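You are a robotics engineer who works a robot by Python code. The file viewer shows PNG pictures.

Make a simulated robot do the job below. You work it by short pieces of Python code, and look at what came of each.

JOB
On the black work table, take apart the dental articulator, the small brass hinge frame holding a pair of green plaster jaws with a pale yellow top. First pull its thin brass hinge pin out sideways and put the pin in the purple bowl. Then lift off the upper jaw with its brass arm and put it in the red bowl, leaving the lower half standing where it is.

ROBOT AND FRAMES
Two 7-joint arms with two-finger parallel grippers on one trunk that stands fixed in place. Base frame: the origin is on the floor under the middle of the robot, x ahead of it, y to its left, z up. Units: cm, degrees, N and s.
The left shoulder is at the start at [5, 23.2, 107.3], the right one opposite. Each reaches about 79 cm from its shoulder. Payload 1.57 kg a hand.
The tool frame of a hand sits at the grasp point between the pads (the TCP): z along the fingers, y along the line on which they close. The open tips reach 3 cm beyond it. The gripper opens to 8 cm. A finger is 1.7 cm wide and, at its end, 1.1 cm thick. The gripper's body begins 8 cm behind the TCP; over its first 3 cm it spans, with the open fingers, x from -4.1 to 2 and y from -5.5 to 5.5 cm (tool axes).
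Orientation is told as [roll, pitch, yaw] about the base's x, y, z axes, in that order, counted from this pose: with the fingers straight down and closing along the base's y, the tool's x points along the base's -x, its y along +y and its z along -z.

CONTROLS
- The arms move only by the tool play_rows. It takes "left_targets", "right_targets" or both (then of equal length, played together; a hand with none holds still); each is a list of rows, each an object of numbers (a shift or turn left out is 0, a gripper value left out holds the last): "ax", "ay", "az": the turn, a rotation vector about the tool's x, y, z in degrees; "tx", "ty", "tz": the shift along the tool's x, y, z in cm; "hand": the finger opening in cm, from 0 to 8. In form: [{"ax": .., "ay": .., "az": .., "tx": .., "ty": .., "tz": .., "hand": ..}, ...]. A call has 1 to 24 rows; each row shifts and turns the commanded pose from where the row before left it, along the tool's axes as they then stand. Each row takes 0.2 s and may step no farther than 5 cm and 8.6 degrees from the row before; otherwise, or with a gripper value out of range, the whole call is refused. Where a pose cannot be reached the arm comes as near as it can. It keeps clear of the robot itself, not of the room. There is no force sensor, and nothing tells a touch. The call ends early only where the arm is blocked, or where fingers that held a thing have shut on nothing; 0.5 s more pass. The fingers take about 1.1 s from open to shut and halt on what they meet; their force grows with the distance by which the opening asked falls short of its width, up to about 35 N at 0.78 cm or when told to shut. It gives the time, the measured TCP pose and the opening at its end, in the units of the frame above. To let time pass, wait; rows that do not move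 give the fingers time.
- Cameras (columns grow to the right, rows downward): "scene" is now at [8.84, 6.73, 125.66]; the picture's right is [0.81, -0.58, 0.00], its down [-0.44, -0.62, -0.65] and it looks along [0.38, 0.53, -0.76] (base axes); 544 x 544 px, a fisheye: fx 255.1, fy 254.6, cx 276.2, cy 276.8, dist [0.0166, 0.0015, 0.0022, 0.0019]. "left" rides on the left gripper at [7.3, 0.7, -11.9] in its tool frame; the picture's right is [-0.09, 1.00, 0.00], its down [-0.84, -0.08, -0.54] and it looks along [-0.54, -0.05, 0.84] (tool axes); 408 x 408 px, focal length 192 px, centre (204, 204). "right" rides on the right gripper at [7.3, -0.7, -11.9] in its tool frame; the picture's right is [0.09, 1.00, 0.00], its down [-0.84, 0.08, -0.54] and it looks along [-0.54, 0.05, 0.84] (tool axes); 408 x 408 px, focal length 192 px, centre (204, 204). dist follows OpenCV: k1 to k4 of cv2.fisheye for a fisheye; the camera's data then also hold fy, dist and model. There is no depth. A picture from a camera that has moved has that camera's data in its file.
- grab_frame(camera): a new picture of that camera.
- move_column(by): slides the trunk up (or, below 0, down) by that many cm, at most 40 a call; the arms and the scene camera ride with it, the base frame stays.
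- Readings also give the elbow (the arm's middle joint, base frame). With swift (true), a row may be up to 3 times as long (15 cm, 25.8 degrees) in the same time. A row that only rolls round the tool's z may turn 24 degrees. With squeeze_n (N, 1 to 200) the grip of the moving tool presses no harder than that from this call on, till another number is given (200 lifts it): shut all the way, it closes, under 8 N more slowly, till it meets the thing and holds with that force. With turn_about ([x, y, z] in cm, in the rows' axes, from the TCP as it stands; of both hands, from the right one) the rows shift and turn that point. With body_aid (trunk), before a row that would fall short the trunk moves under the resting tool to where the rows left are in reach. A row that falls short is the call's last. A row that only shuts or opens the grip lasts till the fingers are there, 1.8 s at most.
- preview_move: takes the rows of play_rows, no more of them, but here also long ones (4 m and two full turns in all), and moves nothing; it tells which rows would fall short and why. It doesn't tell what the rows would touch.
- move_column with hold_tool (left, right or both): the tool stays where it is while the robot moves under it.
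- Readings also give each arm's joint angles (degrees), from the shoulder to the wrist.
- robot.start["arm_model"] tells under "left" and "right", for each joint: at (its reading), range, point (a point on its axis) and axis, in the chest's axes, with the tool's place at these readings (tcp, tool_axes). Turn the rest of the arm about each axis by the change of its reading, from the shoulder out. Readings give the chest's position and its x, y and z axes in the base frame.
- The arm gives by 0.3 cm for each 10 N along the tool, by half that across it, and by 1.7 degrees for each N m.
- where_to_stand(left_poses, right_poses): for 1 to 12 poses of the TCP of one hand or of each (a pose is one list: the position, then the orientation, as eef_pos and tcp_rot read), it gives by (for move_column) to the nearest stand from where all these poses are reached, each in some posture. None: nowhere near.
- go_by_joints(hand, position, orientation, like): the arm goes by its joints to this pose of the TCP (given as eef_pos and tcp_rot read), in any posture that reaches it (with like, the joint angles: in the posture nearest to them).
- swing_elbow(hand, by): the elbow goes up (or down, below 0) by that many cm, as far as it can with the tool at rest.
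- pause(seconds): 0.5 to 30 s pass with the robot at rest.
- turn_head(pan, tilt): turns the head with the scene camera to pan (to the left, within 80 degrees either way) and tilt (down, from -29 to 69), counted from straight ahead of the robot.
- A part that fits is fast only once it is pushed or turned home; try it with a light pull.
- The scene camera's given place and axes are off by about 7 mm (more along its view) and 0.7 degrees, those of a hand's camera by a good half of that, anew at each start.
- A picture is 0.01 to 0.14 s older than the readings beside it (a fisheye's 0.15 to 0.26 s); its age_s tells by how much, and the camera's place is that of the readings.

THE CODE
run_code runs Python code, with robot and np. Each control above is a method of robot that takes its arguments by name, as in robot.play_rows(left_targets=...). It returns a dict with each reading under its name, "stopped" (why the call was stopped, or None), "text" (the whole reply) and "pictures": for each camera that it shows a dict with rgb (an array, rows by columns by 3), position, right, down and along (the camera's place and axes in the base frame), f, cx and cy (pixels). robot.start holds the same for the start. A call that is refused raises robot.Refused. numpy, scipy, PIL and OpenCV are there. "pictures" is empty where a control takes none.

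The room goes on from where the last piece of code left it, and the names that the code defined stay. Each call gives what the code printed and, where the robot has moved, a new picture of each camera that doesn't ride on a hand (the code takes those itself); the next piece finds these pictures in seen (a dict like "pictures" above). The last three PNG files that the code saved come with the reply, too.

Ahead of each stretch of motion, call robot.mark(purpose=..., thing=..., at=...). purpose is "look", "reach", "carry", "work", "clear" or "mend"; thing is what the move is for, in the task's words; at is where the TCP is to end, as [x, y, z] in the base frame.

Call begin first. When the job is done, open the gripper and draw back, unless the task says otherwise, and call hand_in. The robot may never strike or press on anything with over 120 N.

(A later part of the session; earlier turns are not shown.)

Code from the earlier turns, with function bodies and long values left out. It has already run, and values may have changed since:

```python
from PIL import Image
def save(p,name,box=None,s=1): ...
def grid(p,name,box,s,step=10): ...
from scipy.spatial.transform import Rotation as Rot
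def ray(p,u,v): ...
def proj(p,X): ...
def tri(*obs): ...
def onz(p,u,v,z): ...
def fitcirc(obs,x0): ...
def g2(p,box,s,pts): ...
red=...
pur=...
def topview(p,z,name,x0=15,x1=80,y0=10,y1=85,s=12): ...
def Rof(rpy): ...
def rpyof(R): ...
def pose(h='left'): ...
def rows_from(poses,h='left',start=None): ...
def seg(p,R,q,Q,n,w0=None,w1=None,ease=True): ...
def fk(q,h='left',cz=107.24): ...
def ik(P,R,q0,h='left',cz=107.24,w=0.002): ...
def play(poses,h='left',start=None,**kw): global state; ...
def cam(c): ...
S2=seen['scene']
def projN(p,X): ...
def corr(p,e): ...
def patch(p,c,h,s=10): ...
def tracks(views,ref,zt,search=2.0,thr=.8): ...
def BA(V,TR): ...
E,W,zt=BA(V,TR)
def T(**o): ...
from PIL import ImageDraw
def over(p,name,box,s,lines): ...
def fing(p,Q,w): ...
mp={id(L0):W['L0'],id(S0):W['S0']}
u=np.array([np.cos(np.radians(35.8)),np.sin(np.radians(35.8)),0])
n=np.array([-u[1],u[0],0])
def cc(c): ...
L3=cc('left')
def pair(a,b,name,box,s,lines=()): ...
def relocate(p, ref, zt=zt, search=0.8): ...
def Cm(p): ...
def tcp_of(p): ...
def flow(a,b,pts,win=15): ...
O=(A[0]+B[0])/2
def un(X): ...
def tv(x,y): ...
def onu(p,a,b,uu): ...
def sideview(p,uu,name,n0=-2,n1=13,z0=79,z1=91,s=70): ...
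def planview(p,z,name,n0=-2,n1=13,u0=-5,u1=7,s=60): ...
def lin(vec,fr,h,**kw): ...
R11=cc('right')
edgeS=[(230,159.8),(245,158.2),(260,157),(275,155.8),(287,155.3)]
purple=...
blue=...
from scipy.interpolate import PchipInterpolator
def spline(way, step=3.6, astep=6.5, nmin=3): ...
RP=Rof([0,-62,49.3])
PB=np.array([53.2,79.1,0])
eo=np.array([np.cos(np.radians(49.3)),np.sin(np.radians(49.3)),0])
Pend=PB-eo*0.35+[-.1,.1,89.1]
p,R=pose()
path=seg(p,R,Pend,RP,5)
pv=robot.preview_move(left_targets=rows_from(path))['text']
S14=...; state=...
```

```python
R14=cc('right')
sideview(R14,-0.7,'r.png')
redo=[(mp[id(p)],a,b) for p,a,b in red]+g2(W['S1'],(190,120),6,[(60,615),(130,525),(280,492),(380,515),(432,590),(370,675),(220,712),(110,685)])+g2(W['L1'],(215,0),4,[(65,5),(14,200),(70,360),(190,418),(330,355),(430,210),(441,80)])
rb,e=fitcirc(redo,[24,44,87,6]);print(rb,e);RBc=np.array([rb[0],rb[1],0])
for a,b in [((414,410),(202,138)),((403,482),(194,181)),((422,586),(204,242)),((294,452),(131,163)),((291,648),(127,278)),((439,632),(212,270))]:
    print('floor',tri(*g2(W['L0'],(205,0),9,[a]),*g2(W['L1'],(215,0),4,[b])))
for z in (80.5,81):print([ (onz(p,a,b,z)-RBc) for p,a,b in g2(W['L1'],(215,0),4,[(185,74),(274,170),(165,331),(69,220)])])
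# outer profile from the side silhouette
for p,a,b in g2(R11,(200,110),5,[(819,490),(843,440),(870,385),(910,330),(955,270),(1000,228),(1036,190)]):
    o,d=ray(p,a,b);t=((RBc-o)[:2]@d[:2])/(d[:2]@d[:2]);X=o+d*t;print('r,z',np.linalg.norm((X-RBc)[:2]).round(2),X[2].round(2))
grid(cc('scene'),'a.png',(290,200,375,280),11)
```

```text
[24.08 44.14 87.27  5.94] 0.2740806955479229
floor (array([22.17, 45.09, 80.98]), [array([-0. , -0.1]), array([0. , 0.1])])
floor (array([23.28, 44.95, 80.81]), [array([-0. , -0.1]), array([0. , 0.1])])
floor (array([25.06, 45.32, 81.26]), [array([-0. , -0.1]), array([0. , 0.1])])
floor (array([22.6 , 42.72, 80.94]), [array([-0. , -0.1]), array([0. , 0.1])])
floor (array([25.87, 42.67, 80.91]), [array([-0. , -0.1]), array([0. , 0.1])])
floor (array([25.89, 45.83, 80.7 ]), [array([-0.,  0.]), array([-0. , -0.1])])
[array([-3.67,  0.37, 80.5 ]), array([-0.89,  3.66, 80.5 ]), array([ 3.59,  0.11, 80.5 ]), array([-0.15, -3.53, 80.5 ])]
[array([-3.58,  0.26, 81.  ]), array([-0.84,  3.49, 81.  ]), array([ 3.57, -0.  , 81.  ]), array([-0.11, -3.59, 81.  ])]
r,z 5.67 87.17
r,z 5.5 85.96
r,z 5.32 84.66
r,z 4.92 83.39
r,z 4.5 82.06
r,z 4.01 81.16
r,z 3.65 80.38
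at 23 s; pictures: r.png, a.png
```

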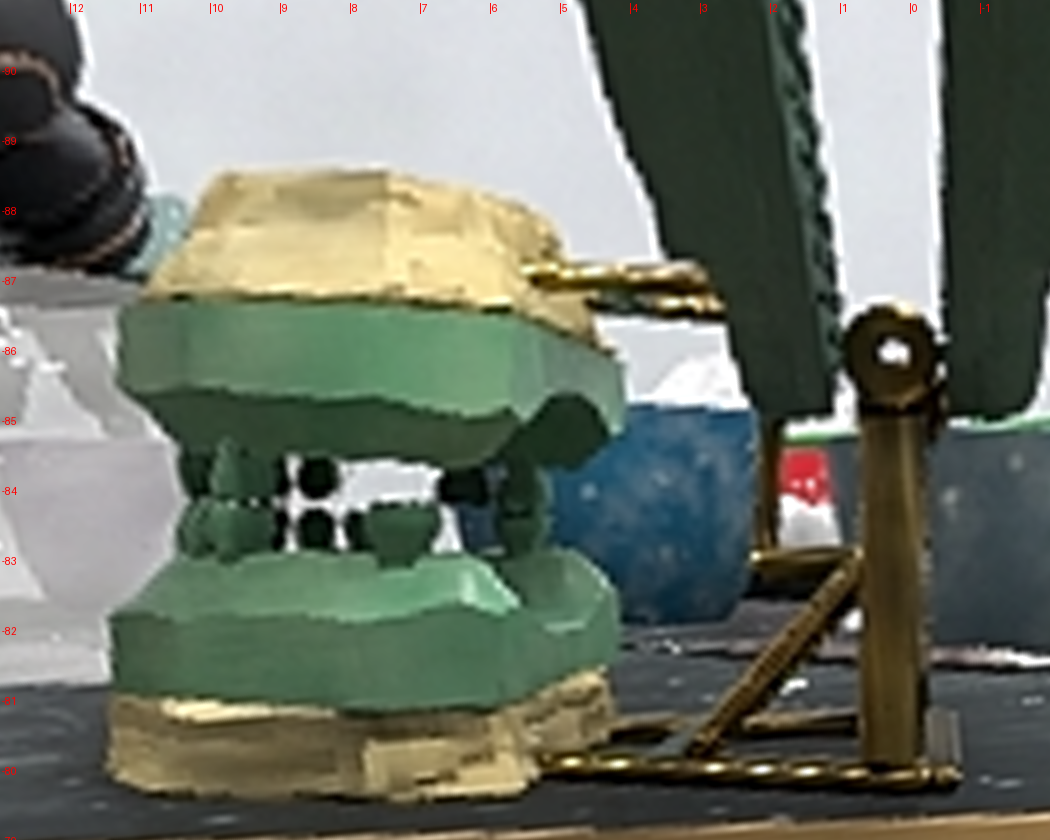

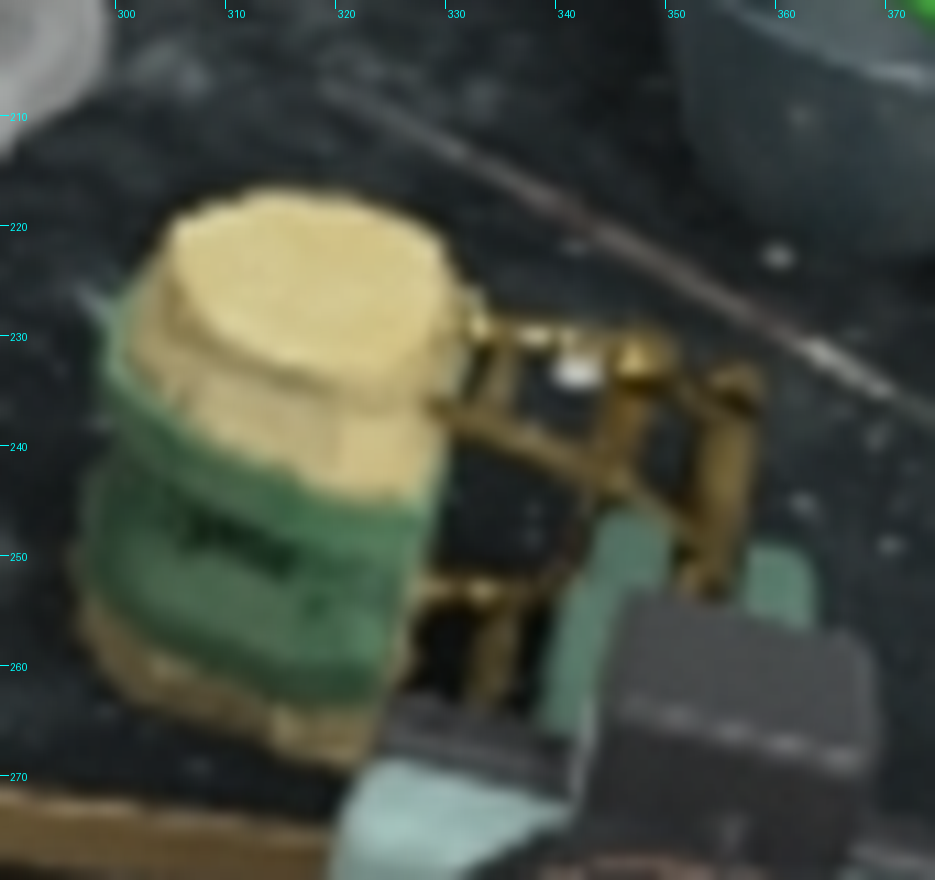

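```python
from scipy.optimize import minimize
def ring(pts,z): return [[s*a,b,z] for a,b in pts for s in(1,-1)]
out=[(2.85,4.5),(3.22,6.3),(2.75,8.6),(1.4,10),(0,10.5)]
UP=np.array(ring(out,85.3)+ring(out,86.5)+ring([(1.4,5.5),(2.2,6.5),(2.1,8),(1.2,9.3),(0,9.9)],88.3)+ring([(2.4,5.2),(2.3,7.3),(1.6,8.9),(0.5,9.7)],83.9)+ring([(2.7,5),(2.6,7.3),(1.8,9.1),(.5,9.9)],84.5)+ring([(2.1,-.55)],85.7)+ring([(2.1,-.4)],85.3)+ring([(2.1,0)],85.15)+ring([(2.1,0)],86.25)+[[0,2.05,83.3]])
GP=np.array([0,6.5,85.9]);COM=np.array([0,6.7,86.1])
def rin(z):return np.interp(z,[80.9,82.1,83.4,84.7,86,87.25,87.6],[3.57,4.3,4.8,5.2,5.45,5.65,9])
def rx(a):return Rot.from_euler('x',-a,degrees=True).as_matrix()
def fpts(lean,w):
    P=[[s*(w/2+t),b,-1.1+l] for s in(1,-1) for b in(-.75,.75) for l,t in((0.1,1.0),(2.8,1.5),(6,1.8))]
    return np.array(P)@rx(-lean).T
def clear(P):return np.r_[rin(P[:,2])-np.hypot(P[:,0],P[:,1]),P[:,2]-80.9]
for w in (None,6.45,7.1):
    print('fingers',w)
    for tilt in (10,20,25,30,35,40,45,50,60):
        P=UP-GP
        if w:P=np.r_[P,fpts(20,w)]
        P=P@rx(tilt).T;best=None
        for y in np.arange(-2,2.6,.1):
            z=92
            while clear(P+[0,y,z-.05]).min()>0:z-=.05
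            if best is None or z<best[1]-1e-6:best=(y,z)
        c=clear(P+[0,*best]);print('  ',tilt,np.round(best,2),'com',((COM-GP)@rx(tilt).T+[0,*best]).round(2),'touch',[ (i%len(P)) for i in np.where(c<.1)[0]][::2])
print(list(enumerate(UP.tolist()))[::2])
```

```text
fingers None
   10 [ 1.4 86.7] com [ 0.    1.63 86.86] touch [np.int64(50)]
   20 [ 1.2 85.5] com [ 0.    1.46 85.62] touch [np.int64(8), np.int64(18), np.int64(50)]
   25 [ 1. 85.] com [ 0.    1.27 85.1 ] touch [np.int64(18), np.int64(50)]
   30 [ 0.8  84.45] com [ 0.    1.07 84.52] touch [np.int64(18), np.int64(50)]
   35 [ 0.  84.4] com [ 0.    0.28 84.45] touch [np.int64(54), np.int64(37)]
   40 [-0.2 84.5] com [ 0.    0.08 84.52] touch [np.int64(54), np.int64(37)]
   45 [-0.4 84.6] com [ 0.   -0.12 84.6 ] touch [np.int64(54), np.int64(37)]
   50 [-0.6  84.65] com [ 0.   -0.32 84.63] touch [np.int64(54), np.int64(37)]
   60 [-1.2 84.7] com [ 0.   -0.93 84.63] touch [np.int64(54), np.int64(9), np.int64(37)]
fingers 6.45
   10 [ 1.4 86.7] com [ 0.    1.63 86.86] touch [np.int64(50)]
   20 [ 1.2 85.5] com [ 0.    1.46 85.62] touch [np.int64(8), np.int64(18), np.int64(50)]
   25 [ 1. 85.] com [ 0.    1.27 85.1 ] touch [np.int64(18), np.int64(50)]
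   30 [ 0.8  84.45] com [ 0.    1.07 84.52] touch [np.int64(18), np.int64(50)]
   35 [ 0.  84.4] com [ 0.    0.28 84.45] touch [np.int64(54), np.int64(37)]
   40 [-0.2 84.5] com [ 0.    0.08 84.52] touch [np.int64(54), np.int64(37)]
   45 [-0.4 84.6] com [ 0.   -0.12 84.6 ] touch [np.int64(54), np.int64(37)]
   50 [-0.6  84.65] com [ 0.   -0.32 84.63] touch [np.int64(54), np.int64(37)]
   60 [-1.2 84.7] com [ 0.   -0.93 84.63] touch [np.int64(54), np.int64(9), np.int64(37)]
fingers 7.1
   10 [ 1.4 86.7] com [ 0.    1.63 86.86] touch [np.int64(50)]
   20 [ 1.2 85.5] com [ 0.    1.46 85.62] touch [np.int64(8), np.int64(18), np.int64(50)]
   25 [ 1. 85.] com [ 0.    1.27 85.1 ] touch [np.int64(18), np.int64(50)]
   30 [ 0.8  84.45] com [ 0.    1.07 84.52] touch [np.int64(18), np.int64(50), np.int64(58), np.int64(64)]
   35 [ 0.  84.4] com [ 0.    0.28 84.45] touch [np.int64(54), np.int64(37)]
   40 [-0.2 84.5] com [ 0.    0.08 84.52] touch [np.int64(54), np.int64(37)]
   45 [-0.4 84.6] com [ 0.   -0.12 84.6 ] touch [np.int64(54), np.int64(37)]
   50 [-0.6  84.65] com [ 0.   -0.32 84.63] touch [np.int64(54), np.int64(37)]
   60 [-1.1 84.7] com [ 0.   -0.83 84.63] touch [np.int64(55), np.int64(8), np.int64(36)]
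[(0, [2.85, 4.5, 85.3]), (2, [3.22, 6.3, 85.3]), (4, [2.75, 8.6, 85.3]), (6, [1.4, 10.0, 85.3]), (8, [0.0, 10.5, 85.3]), (10, [2.85, 4.5, 86.5]), (12, [3.22, 6.3, 86.5]), (14, [2.75, 8.6, 86.5]), (16, [1.4, 10.0, 86.5]), (18, [0.0, 10.5, 86.5]), (20, [1.4, 5.5, 88.3]), (22, [2.2, 6.5, 88.3]), (24, [2.1, 8.0, 88.3]), (26, [1.2, 9.3, 88.3]), (28, [0.0, 9.9, 88.3]), (30, [2.4, 5.2, 83.9]), (32, [2.3, 7.3, 83.9]), (34, [1.6, 8.9, 83.9]), (36, [0.5, 9.7, 83.9]), (38, [2.7, 5.0, 84.5]), (40, [2.6, 7.3, 84.5]), (42, [1.8, 9.1, 84.5]), (44, [0.5, 9.9, 84.5]), (46, [2.1, -0.55, 85.7]), (48, [2.1, -0.4, 85.3]), (50, [2.1, 0.0, 85.15]), (52, [2.1, 0.0, 86.25]), (54, [0.0, 2.05, 83.3])]
at 23 s; pictures: none, as the robot has not moved
```

```python
RJ=Rof([0,-22,125.8]);GJ=O*[1,1,0]+u*(-0.65)+n*6.35+[0,0,85.8];J=GJ-RJ[:,2]*1.9;Jpre=J-RJ[:,2]*5.5
RD=Rof([0,13,125.8]);GD=RBc+n*.5+[0,0,84.5];D=GD-RD[:,2]*1.9
p,R=pose();Pup=np.array([52,74,100.5]);Rup=Rof([0,-47,49.3])
path1=spline([(p,R,2.2),(p+[-.1,-.4,6],Rof([0,-59,49.3]),2.2),(Pup,Rup,3.2)])
path2=spline([(Pup,Rup,3.2),([47,55,101],Rof([0,-28,80]),6),([40,35,98],Rof([0,-21,117]),8),(Jpre,RJ,8)],step=4.2,astep=7.2)
print(len(path1),len(path2))
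allp=path1[1::2]+path2[1::2]+[(J,RJ,8),(J+[0,0,8],RJ,8),(D+[0,0,9],RD,8),(D,RD,8)]
pv=robot.preview_move(left_targets=rows_from(allp))['text'];print(pv)
q=np.array(state['left_joint angles'])
for P,Q,w in allp:
    q,e=ik(P,Q,q,'left',97.27);pts=fk(q,'left',97.27)[2];print(q.round(),round(e,2),'elbow',pts[3],'tip',P+Q[:,2]*3,'cam',P+Q@[8,0,-13])
if 'short' not in pv:
    robot.mark(purpose='clear',thing='brass hinge pin in the purple bowl',at=list(Pup))
    play(path1);L15=cc('left');save(L15,'l.png',None,2.5)
```

```text
6 14
every row is in reach
[-53. 116.  32.  44.  82. -31.  41.] 0.0 elbow [ 16.95  49.3  104.17] tip [54.57 80.76 91.13] cam [42.91 67.22 91.88]
[-49. 120.  38.  37.  92. -46.  26.] 0.0 elbow [ 18.05  48.06 106.4 ] tip [54.09 78.74 96.28] cam [42.58 65.36 99.2 ]
[-47. 124.  40.  34.  96. -58.  22.] 0.0 elbow [ 18.93  46.86 108.13] tip [53.43 75.66 98.45] cam [ 42.24  62.66 103.52]
[-41. 125.  36.  44.  92. -67.  37.] 0.0 elbow [ 17.92  46.58 109.85] tip [52.18 71.48 98.52] cam [ 42.77  57.79 105.17]
[-35. 129.  33.  55.  93. -82.  58.] 0.0 elbow [ 17.45  45.4  112.24] tip [49.73 63.79 98.47] cam [ 43.82  49.47 107.42]
[-31. 133.  32.  65.  98. -94.  79.] 0.0 elbow [ 17.26  44.08 114.16] tip [47.13 56.07 98.35] cam [ 44.75  41.72 108.76]
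[ -29.  136.   33.   75.  106. -101.  104.] 0.0 elbow [ 17.05  42.73 115.85] tip [44.24 48.01 97.74] cam [ 45.42  34.27 109.14]
[ -27.  140.   34.   85.  117. -104.  130.] 0.0 elbow [ 17.05  41.12 117.41] tip [41.19 40.09 96.34] cam [ 45.64  27.61 108.35]
[ -27.  145.   34.   94.  127. -100.  151.] 0.0 elbow [ 17.78  39.18 118.55] tip [38.43 33.42 93.51] cam [ 45.3   22.07 105.51]
[-31. 145.  38. 100. 127. -97. 164.] 0.0 elbow [ 19.31  39.1  117.61] tip [37.05 30.36 89.88] cam [ 44.9   19.48 101.72]
[-34. 141.  34. 108. 122. -91. 167.] 0.0 elbow [ 19.36  40.99 115.95] tip [35.85 32.03 84.78] cam [43.69 21.15 96.62]
[ -27.  142.   37.  100.  127. -102.  161.] 0.0 elbow [ 17.28  40.22 118.04] tip [35.85 32.03 92.78] cam [ 43.69  21.15 104.62]
[ 42. 135. -34. 113. 137. -86. 121.] 0.0 elbow [ -7.39  44.68 113.29] tip [23.93 44.35 92.43] cam [ 26.39  40.94 109.82]
[ 44. 133. -48. 122. 129. -71. 120.] 0.0 elbow [ -7.17  45.74 111.95] tip [23.93 44.35 83.43] cam [ 26.39  40.94 100.82]
t: 25.0
left_eef_pos: [52.03, 74.32, 100.64]
left_tcp_rot: [0.0, -46.9, 49.4]
left_width: 3.09
left_joint angles: [-49.1, 125.8, 39.7, 29.2, 99.5, -57.7, 19.6]
left_elbow: [19.78, 46.17, 108.17]
right_eef_pos: [35.53, 23.63, 86.27]
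right_tcp_rot: [0.3, -70.1, 35.5]
right_width: 1.2
right_joint angles: [114.1, -21.5, -108.1, 105.4, -148.9, 73.8, -62.4]
right_elbow: [29.31, -10.81, 107.55]
left joints allow a turn about the tool's z of: [190.0, -150.0]
trunk travel left (down, up): [-14.1, 30.2]
chest position: [0.06, -0.05, 97.3]
chest axes: [[1.0, 0.0, 0.0001], [0.0, 1.0, -0.0001], [-0.0001, 0.0001, 1.0]]
head pan, tilt: [54.3, 49.3]
at 25 s; pictures: scene, l.png
```

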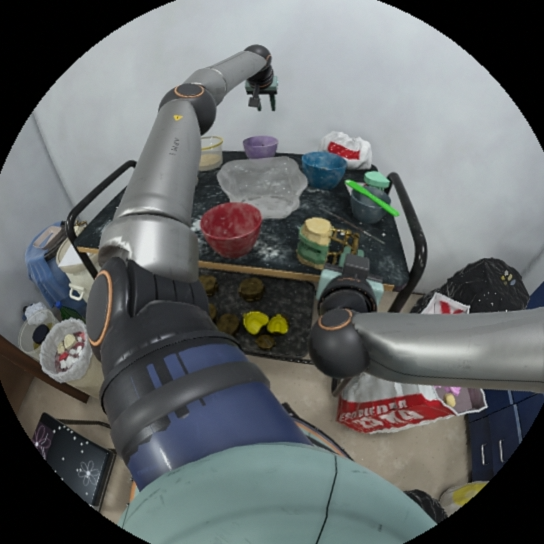

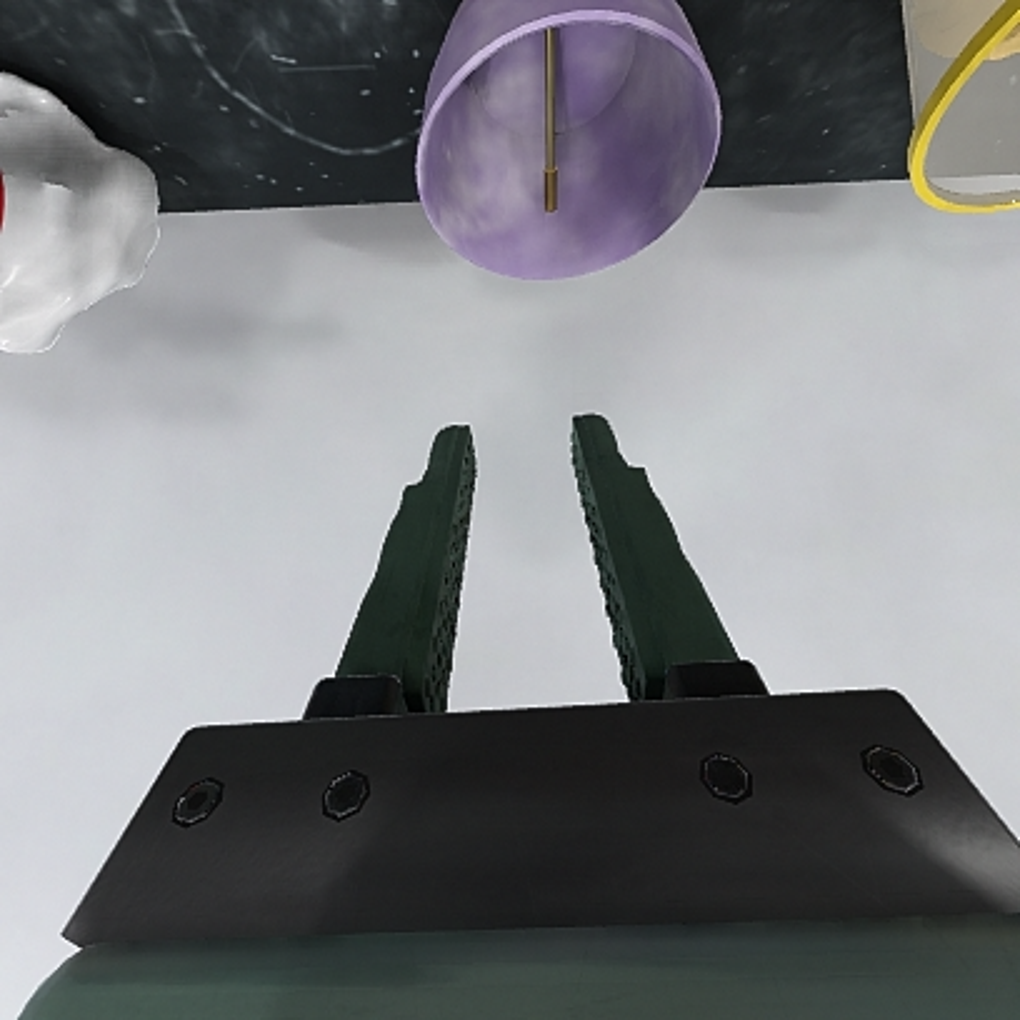

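```python
RJ=Rof([0,22,-54.2]);RD=Rof([0,-13,-54.2]);J=GJ-RJ[:,2]*1.9;Jpre=J-RJ[:,2]*5.5;D=GD-RD[:,2]*1.9
print(RJ[:,2]@n,RD[:,2]@n)
p,R=pose();av=Rot.from_matrix(RJ@R.T).as_rotvec();Rm=lambda s:Rot.from_rotvec(av*s).as_matrix()@R
path2=spline([(p,R,3.2),([46.5,54,101],Rm(.48),6),([40,34.5,97.5],Rm(.92),8),(Jpre,RJ,8)],step=4.2,astep=7.6)
print(len(path2))
allp=path2[1::2]+[(J,RJ,8),(J+[0,0,8],RJ,8),(D+[0,0,9],RD,8),(D,RD,8)]
pv=robot.preview_move(left_targets=rows_from(allp))['text'];print(pv)
q=np.array(state['left_joint angles'])
for P,Q,w in allp:
    q,e=ik(P,Q,q,'left',97.27);pts=fk(q,'left',97.27)[2];print(q.round(),round(e,2),'elbow',pts[3],'tips z',(P+Q@[0,w/2+1,3])[2].round(1),(P+Q@[0,-w/2-1,3])[2].round(1),P,'cam',P+Q@[8,0,-13])
if 'short' not in pv:
    robot.mark(purpose='reach',thing='upper jaw',at=list(J))
    play(path2);L16=cc('left');R16=cc('right');save(L16,'l.png',None,2.5)
    L16r=relocate(L16,W['L1']);p,R=tcp_of(L16r);print(p,rpyof(R))
    planview(L16r,86.3,'a.png',u0=-6,u1=5);sideview(R16,-3.9,'r.png',z1=93)
```

```text
0.37460659341591207 -0.224951054343865
18
every row is in reach
[-41. 123.  37.  41.  96. -62.  18.] 0.0 elbow [ 17.34  47.3  109.05] tips z 98.8 98.4 [ 51.32  71.41 100.78] cam [ 40.74  61.16 104.74]
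[-33. 121.  36.  53.  94. -72.  12.] 0.0 elbow [ 15.15  47.82 110.02] tips z 99.1 98.0 [ 49.94  66.08 100.93] cam [ 38.38  58.   106.76]
[-28. 121.  36.  62.  96. -81.   5.] 0.0 elbow [ 14.17  47.74 110.9 ] tips z 99.3 97.5 [ 48.45  60.67 100.99] cam [ 36.69  54.87 108.8 ]
[-26. 123.  36.  69.  99. -89.  -2.] 0.0 elbow [ 14.    47.19 111.94] tips z 99.4 97.1 [ 46.86  55.19 101.  ] cam [ 35.69  51.63 110.78]
[-26. 126.  38.  74. 104. -96.  -8.] 0.0 elbow [ 14.49  46.23 113.13] tips z 99.2 96.7 [ 45.18  49.64 100.81] cam [ 35.42  48.14 112.45]
[ -27.  130.   40.   80.  109. -102.  -13.] 0.0 elbow [ 15.53  44.94 114.24] tips z 98.2 96.1 [ 43.4   44.   100.05] cam [ 35.81  44.25 113.28]
[ -30.  134.   42.   86.  115. -106.  -16.] 0.0 elbow [ 16.96  43.38 115.2 ] tips z 96.5 95.1 [41.45 38.32 98.71] cam [ 36.42  39.72 113.05]
[ -33.  139.   45.   94.  121. -106.  -15.] 0.0 elbow [ 18.7   41.65 115.81] tips z 93.6 93.1 [39.2  32.61 96.21] cam [ 36.58  34.56 111.12]
[ -36.  141.   46.  100.  123. -102.  -12.] 0.0 elbow [ 20.15  40.78 115.52] tips z 89.9 89.9 [37.71 29.45 92.66] cam [ 36.22  31.51 107.71]
[-39. 136.  42. 108. 118. -96. -10.] 0.0 elbow [ 19.93  42.76 113.58] tips z 84.8 84.8 [36.5  31.12 87.56] cam [ 35.01  33.18 102.61]
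[ -32.  138.   46.  100.  123. -107.  -15.] 0.0 elbow [ 18.25  41.86 115.92] tips z 92.8 92.8 [36.5  31.12 95.56] cam [ 35.01  33.18 110.61]
[ 44. 134. -33. 113. 136. -87. -58.] 0.0 elbow [ -7.39  45.25 112.5 ] tips z 92.4 92.4 [23.54 44.89 95.35] cam [ 17.27  53.59 106.22]
[ 46. 132. -49. 122. 128. -72. -59.] 0.0 elbow [ -7.33  46.12 111.22] tips z 83.4 83.4 [23.54 44.89 86.35] cam [17.27 53.59 97.22]
t: 29.0
left_eef_pos: [37.77, 29.12, 92.92]
left_tcp_rot: [0.1, 21.7, -54.0]
left_width: 7.89
left_joint angles: [-35.6, 141.4, 44.7, 100.3, 123.8, -101.5, -12.6]
left_elbow: [20.2, 40.35, 115.84]
right_eef_pos: [35.54, 23.63, 86.27]
right_tcp_rot: [0.3, -70.1, 35.5]
right_width: 1.2
right_joint angles: [114.1, -21.5, -108.2, 105.4, -149.0, 73.8, -62.4]
right_elbow: [29.31, -10.81, 107.55]
left joints allow a turn about the tool's z of: [160.0, -190.0]
trunk travel left (down, up): [-14.1, 30.2]
chest position: [0.07, -0.06, 97.3]
chest axes: [[1.0, 0.0, 0.0], [0.0, 1.0, 0.0], [0.0, 0.0, 1.0]]
head pan, tilt: [54.3, 49.3]
reloc 31 [ 0.    0.06  0.03 -0.09  0.04  0.16] 0.3
[37.66 29.21 92.77] [  0.29  21.94 -54.01]
at 29 s; pictures: scene, l.png, a.png, r.png
```

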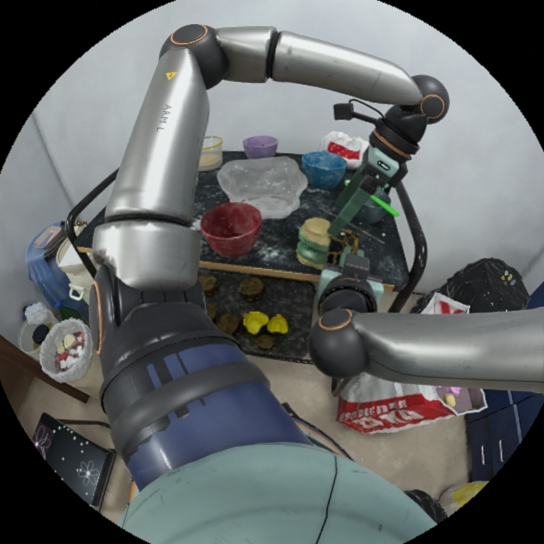

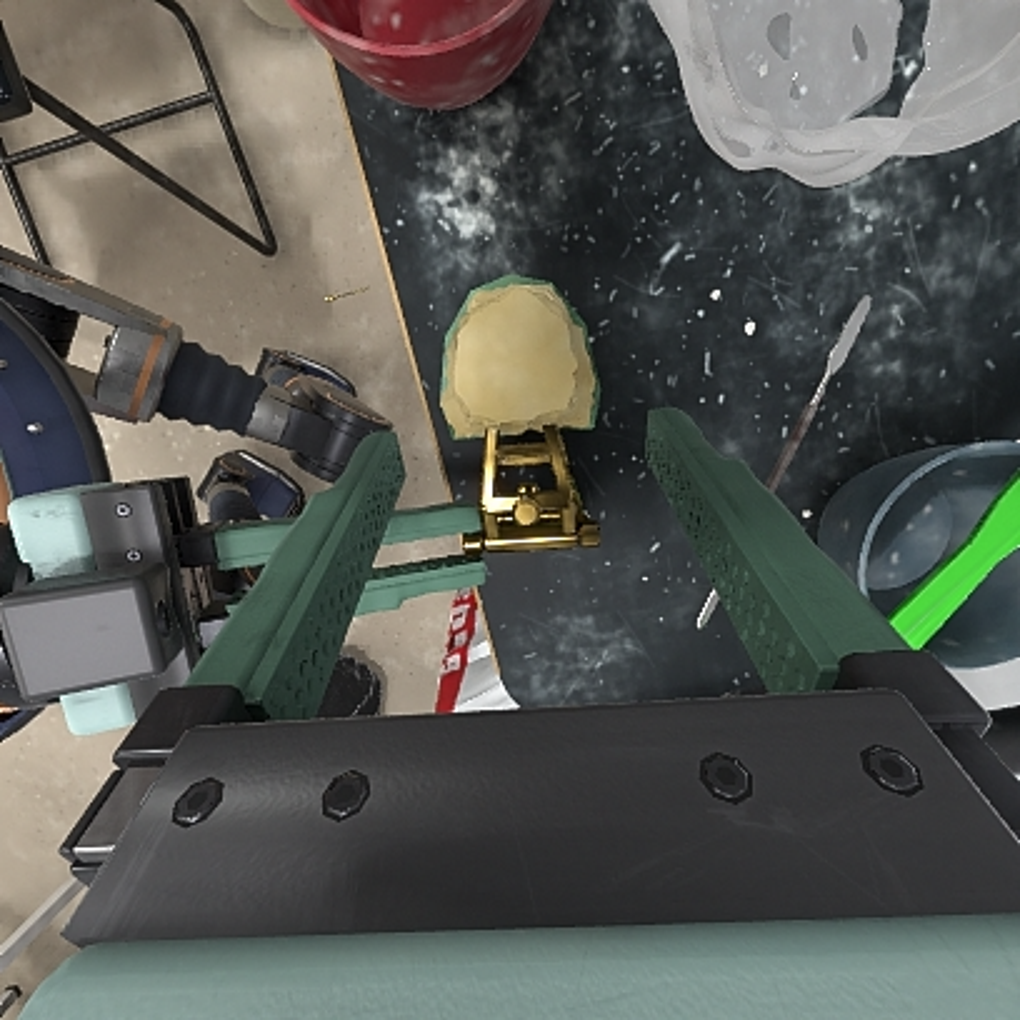

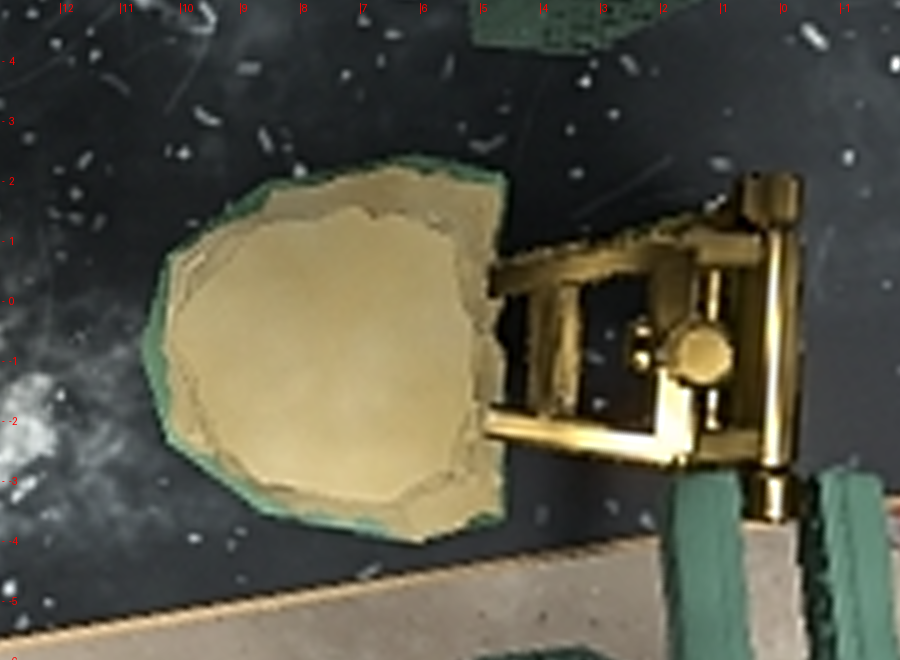

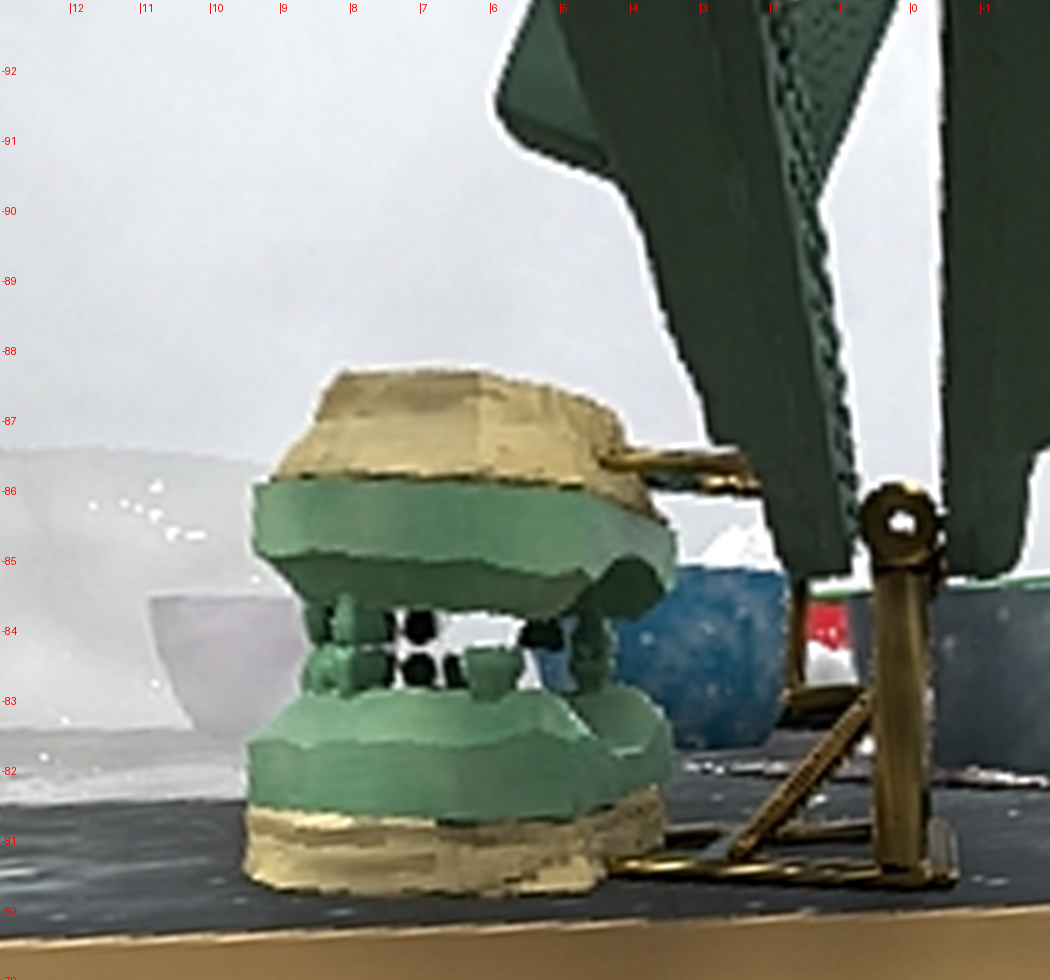

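```python
F1=onz(L16r,131.5,119.5,0);F2=onz(L16r,147,115.5,0);print(F1,F2,np.linalg.norm(F1-F2))
Fm=(F1+F2)/2
tiles=[]
for k,pp in dict(L16=L16r,L0=W['L0'],L1=W['L1'],L2=W['L2'],L3=L3,R0=W['R0'],R2=W['R2'],S0=W['S0']).items():
    c=projN(pp,Fm).round().astype(int);print(k,c)
    im=Image.fromarray(pp['rgb']).crop((c[0]-25,c[1]-25,c[0]+25,c[1]+25)).resize((300,300),Image.LANCZOS);ImageDraw.Draw(im).text((3,3),k,fill='red');tiles.append(np.array(im))
Image.fromarray(np.vstack([np.hstack(tiles[:4]),np.hstack(tiles[4:])])).save('l.png')
S16=cc('scene')
Image.fromarray(np.hstack([np.array(Image.fromarray(s['rgb']).crop((238,128,282,164)).resize((440,360),Image.LANCZOS)) for s in (S2,S14,S16)])).save('a.png')
grid(L16,'r.png',(120,100,160,135),22)
```

```text
[-10.75  29.99   0.  ] [-4.61 35.9   0.  ] 8.528018779827754
L16 [139 117]
L0 [190 -10]
L1 [188 -19]
L2 [290 -37]
L3 [294 -50]
R0 [272 -25]
R2 [280 -37]
S0 [216 433]
at 29 s; pictures: l.png, a.png, r.png
```

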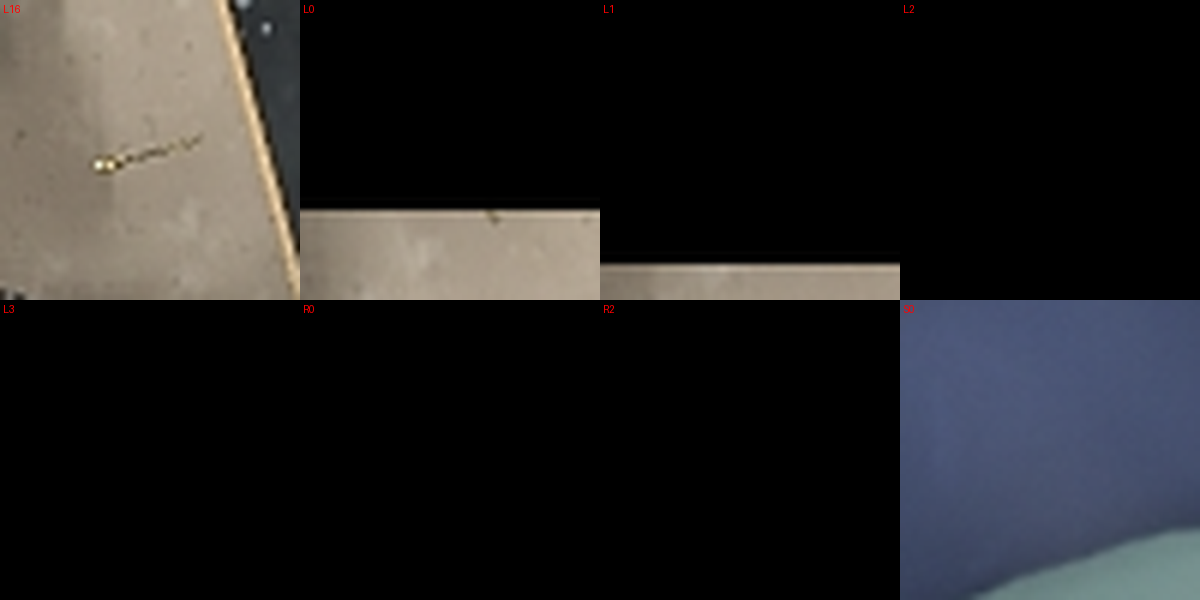

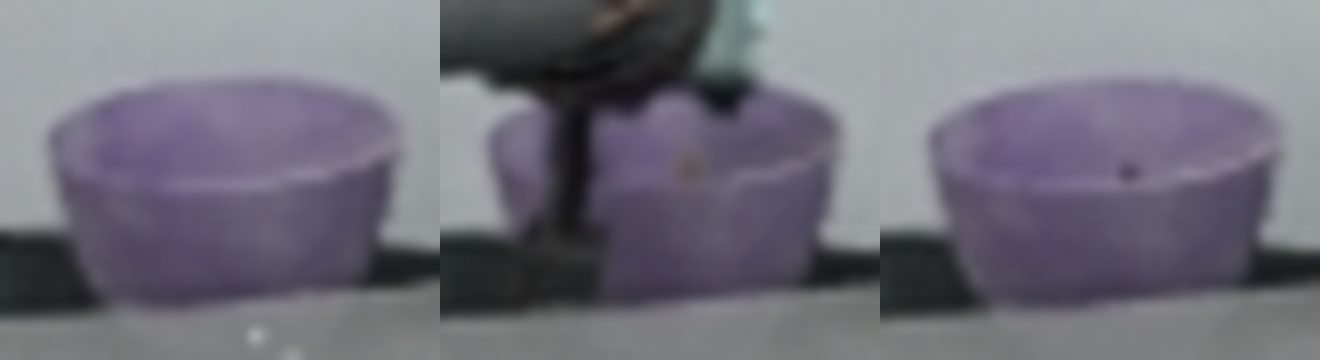

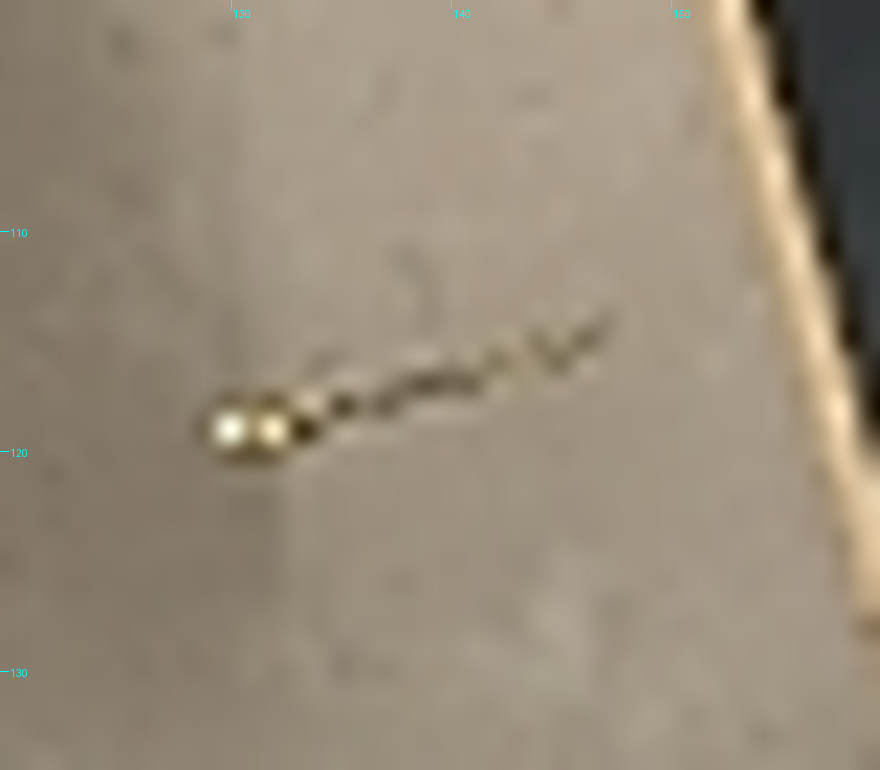

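```python
GJ=O*[1,1,0]+u*(-0.77)+n*6.25+[0,0,85.75];J=GJ-RJ[:,2]*1.9
pc=(tcp_of(L16r)[0]+pose()[0])/2
play(seg(pc,pose()[1],J,RJ,5),start=(pc,pose()[1]))
L17=cc('left');R17=cc('right');L17r=relocate(L17,W['L1']);p,R=tcp_of(L17r);print(p,rpyof(R),un(p+R[:,2]*1.9))
grid(L17,'l.png',(110,90,310,290),5);sideview(R17,-4.3,'r.png',z1=93)
```

```text
t: 30.5
left_eef_pos: [36.77, 31.06, 87.46]
left_tcp_rot: [-0.1, 22.3, -54.4]
left_width: 7.89
left_joint angles: [-38.2, 137.1, 40.6, 107.1, 118.3, -95.3, -10.9]
left_elbow: [20.03, 42.29, 114.32]
right_eef_pos: [35.53, 23.63, 86.27]
right_tcp_rot: [0.3, -70.1, 35.5]
right_width: 1.2
right_joint angles: [114.1, -21.5, -108.1, 105.4, -148.9, 73.8, -62.4]
right_elbow: [29.31, -10.81, 107.55]
left joints allow a turn about the tool's z of: [170.0, -190.0]
trunk travel left (down, up): [-14.1, 30.2]
chest position: [0.07, -0.06, 97.3]
chest axes: [[1.0, 0.0, 0.0], [0.0, 1.0, 0.0], [0.0, 0.0, 1.0]]
head pan, tilt: [54.3, 49.3]
reloc 24 [-0.01  0.02 -0.12  0.07  0.18  0.17] 0.35
[36.62 31.06 87.41] [  0.18  22.52 -54.49] [-0.58  6.25 85.65]
at 31 s; pictures: scene, l.png, r.png
```

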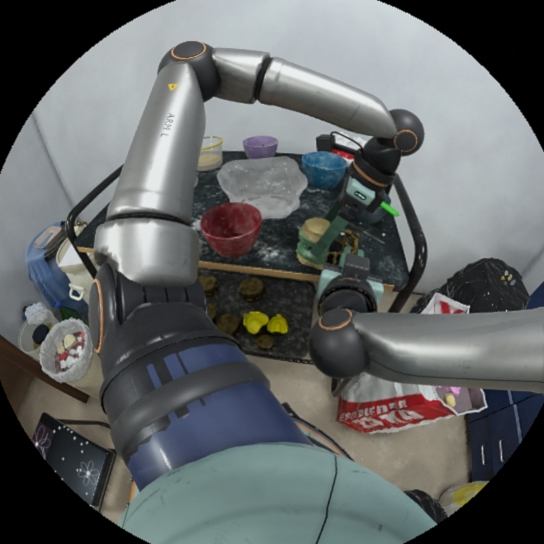

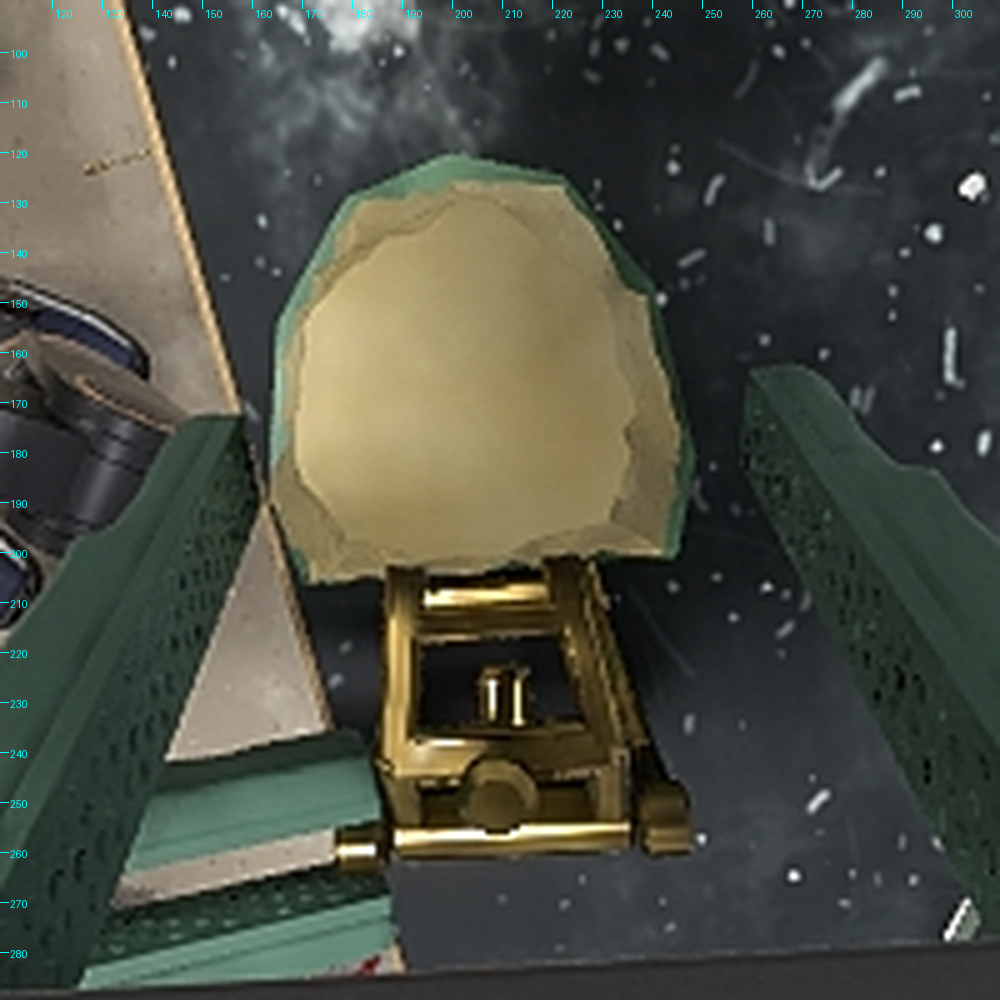

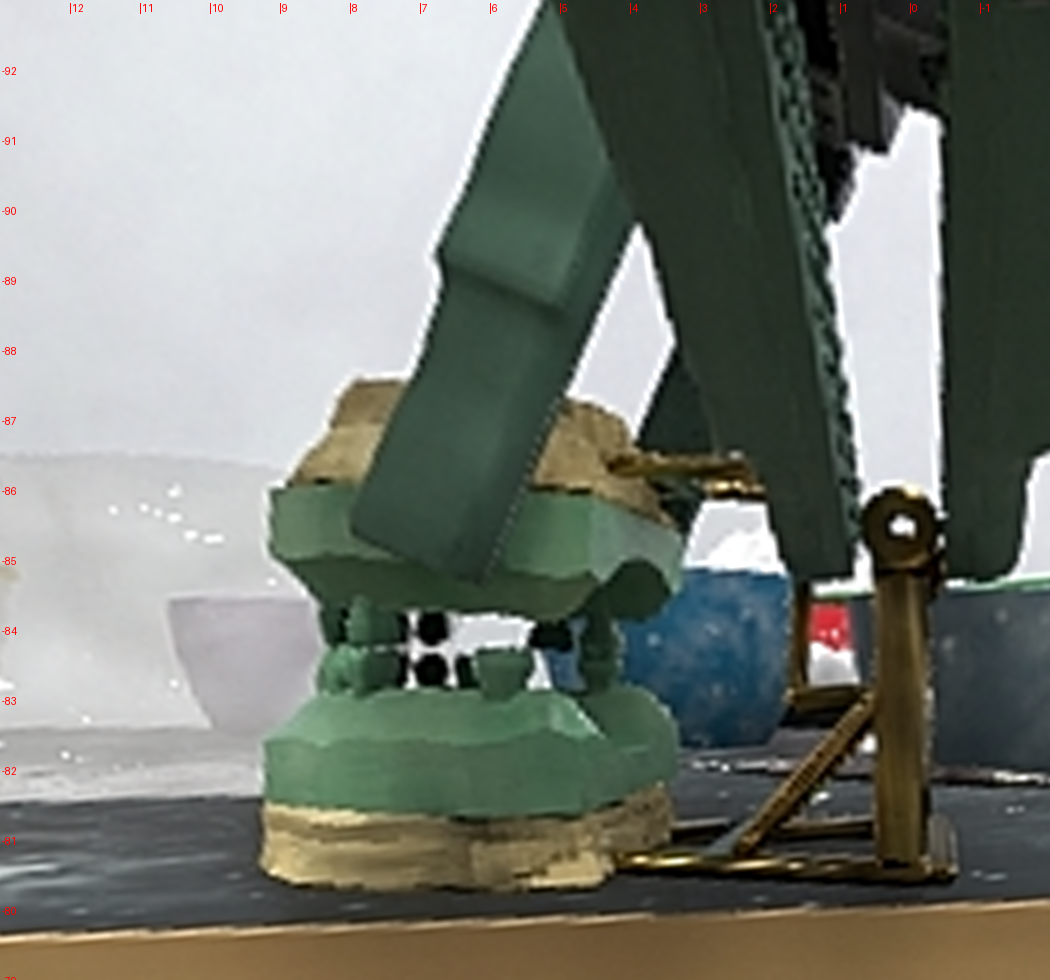

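```python
state=robot.play_rows(left_targets=lin(-u*.23+[0,0,-.3],[1],'left',hand=7.3)+[dict(hand=0)],squeeze_n=25);print(state['text'])
L18=cc('left');R18=cc('right');Jg=pose()
if 5.8<state['left_width']<6.9:
    robot.mark(purpose='carry',thing='upper jaw with its brass arm to the red bowl',at=list(D))
    state=robot.play_rows(left_targets=lin([0,0,4.5],[.06,.12,.2,.25,.25,.12],'left'));print(state['text'])
L19=cc('left');R19=cc('right')
pair(L18,L19,'l.png',(110,90,310,290),4)
sideview(R18,-.7,'a.png',z1=93,s=55);sideview(R19,-.7,'r.png',z1=95,s=55)
```

```text
t: 31.9
left_eef_pos: [36.54, 31.06, 87.23]
left_tcp_rot: [-0.1, 22.3, -54.4]
left_width: 6.44
left_joint angles: [-38.2, 137.0, 40.4, 107.8, 118.2, -94.9, -10.4]
left_elbow: [20.25, 42.5, 114.23]
right_eef_pos: [35.53, 23.63, 86.27]
right_tcp_rot: [0.3, -70.1, 35.5]
right_width: 1.2
right_joint angles: [114.1, -21.5, -108.1, 105.4, -148.9, 73.8, -62.4]
right_elbow: [29.31, -10.81, 107.55]
left joints allow a turn about the tool's z of: [170.0, -190.0]
trunk travel left (down, up): [-14.1, 30.2]
chest position: [0.07, -0.06, 97.3]
chest axes: [[1.0, 0.0, 0.0], [0.0, 1.0, 0.0], [0.0, 0.0, 1.0]]
head pan, tilt: [54.3, 49.3]
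t: 33.5
left_eef_pos: [36.47, 30.77, 91.52]
left_tcp_rot: [-0.2, 21.7, -54.3]
left_width: 6.45
left_joint angles: [-34.5, 136.9, 43.4, 104.7, 121.4, -101.1, -12.3]
left_elbow: [18.77, 42.38, 114.75]
right_eef_pos: [34.98, 24.01, 86.68]
right_tcp_rot: [0.4, -70.9, 36.7]
right_width: 1.22
right_joint angles: [114.4, -21.5, -107.9, 106.0, -150.1, 73.5, -62.2]
right_elbow: [29.8, -10.63, 107.76]
left joints allow a turn about the tool's z of: [160.0, -190.0]
trunk travel left (down, up): [-14.1, 30.2]
chest position: [0.08, -0.04, 97.27]
chest axes: [[1.0, 0.0, -0.0002], [0.0, 1.0, -0.0002], [0.0002, 0.0002, 1.0]]
head pan, tilt: [54.3, 49.3]
at 34 s; pictures: scene, l.png, a.png, r.png
```

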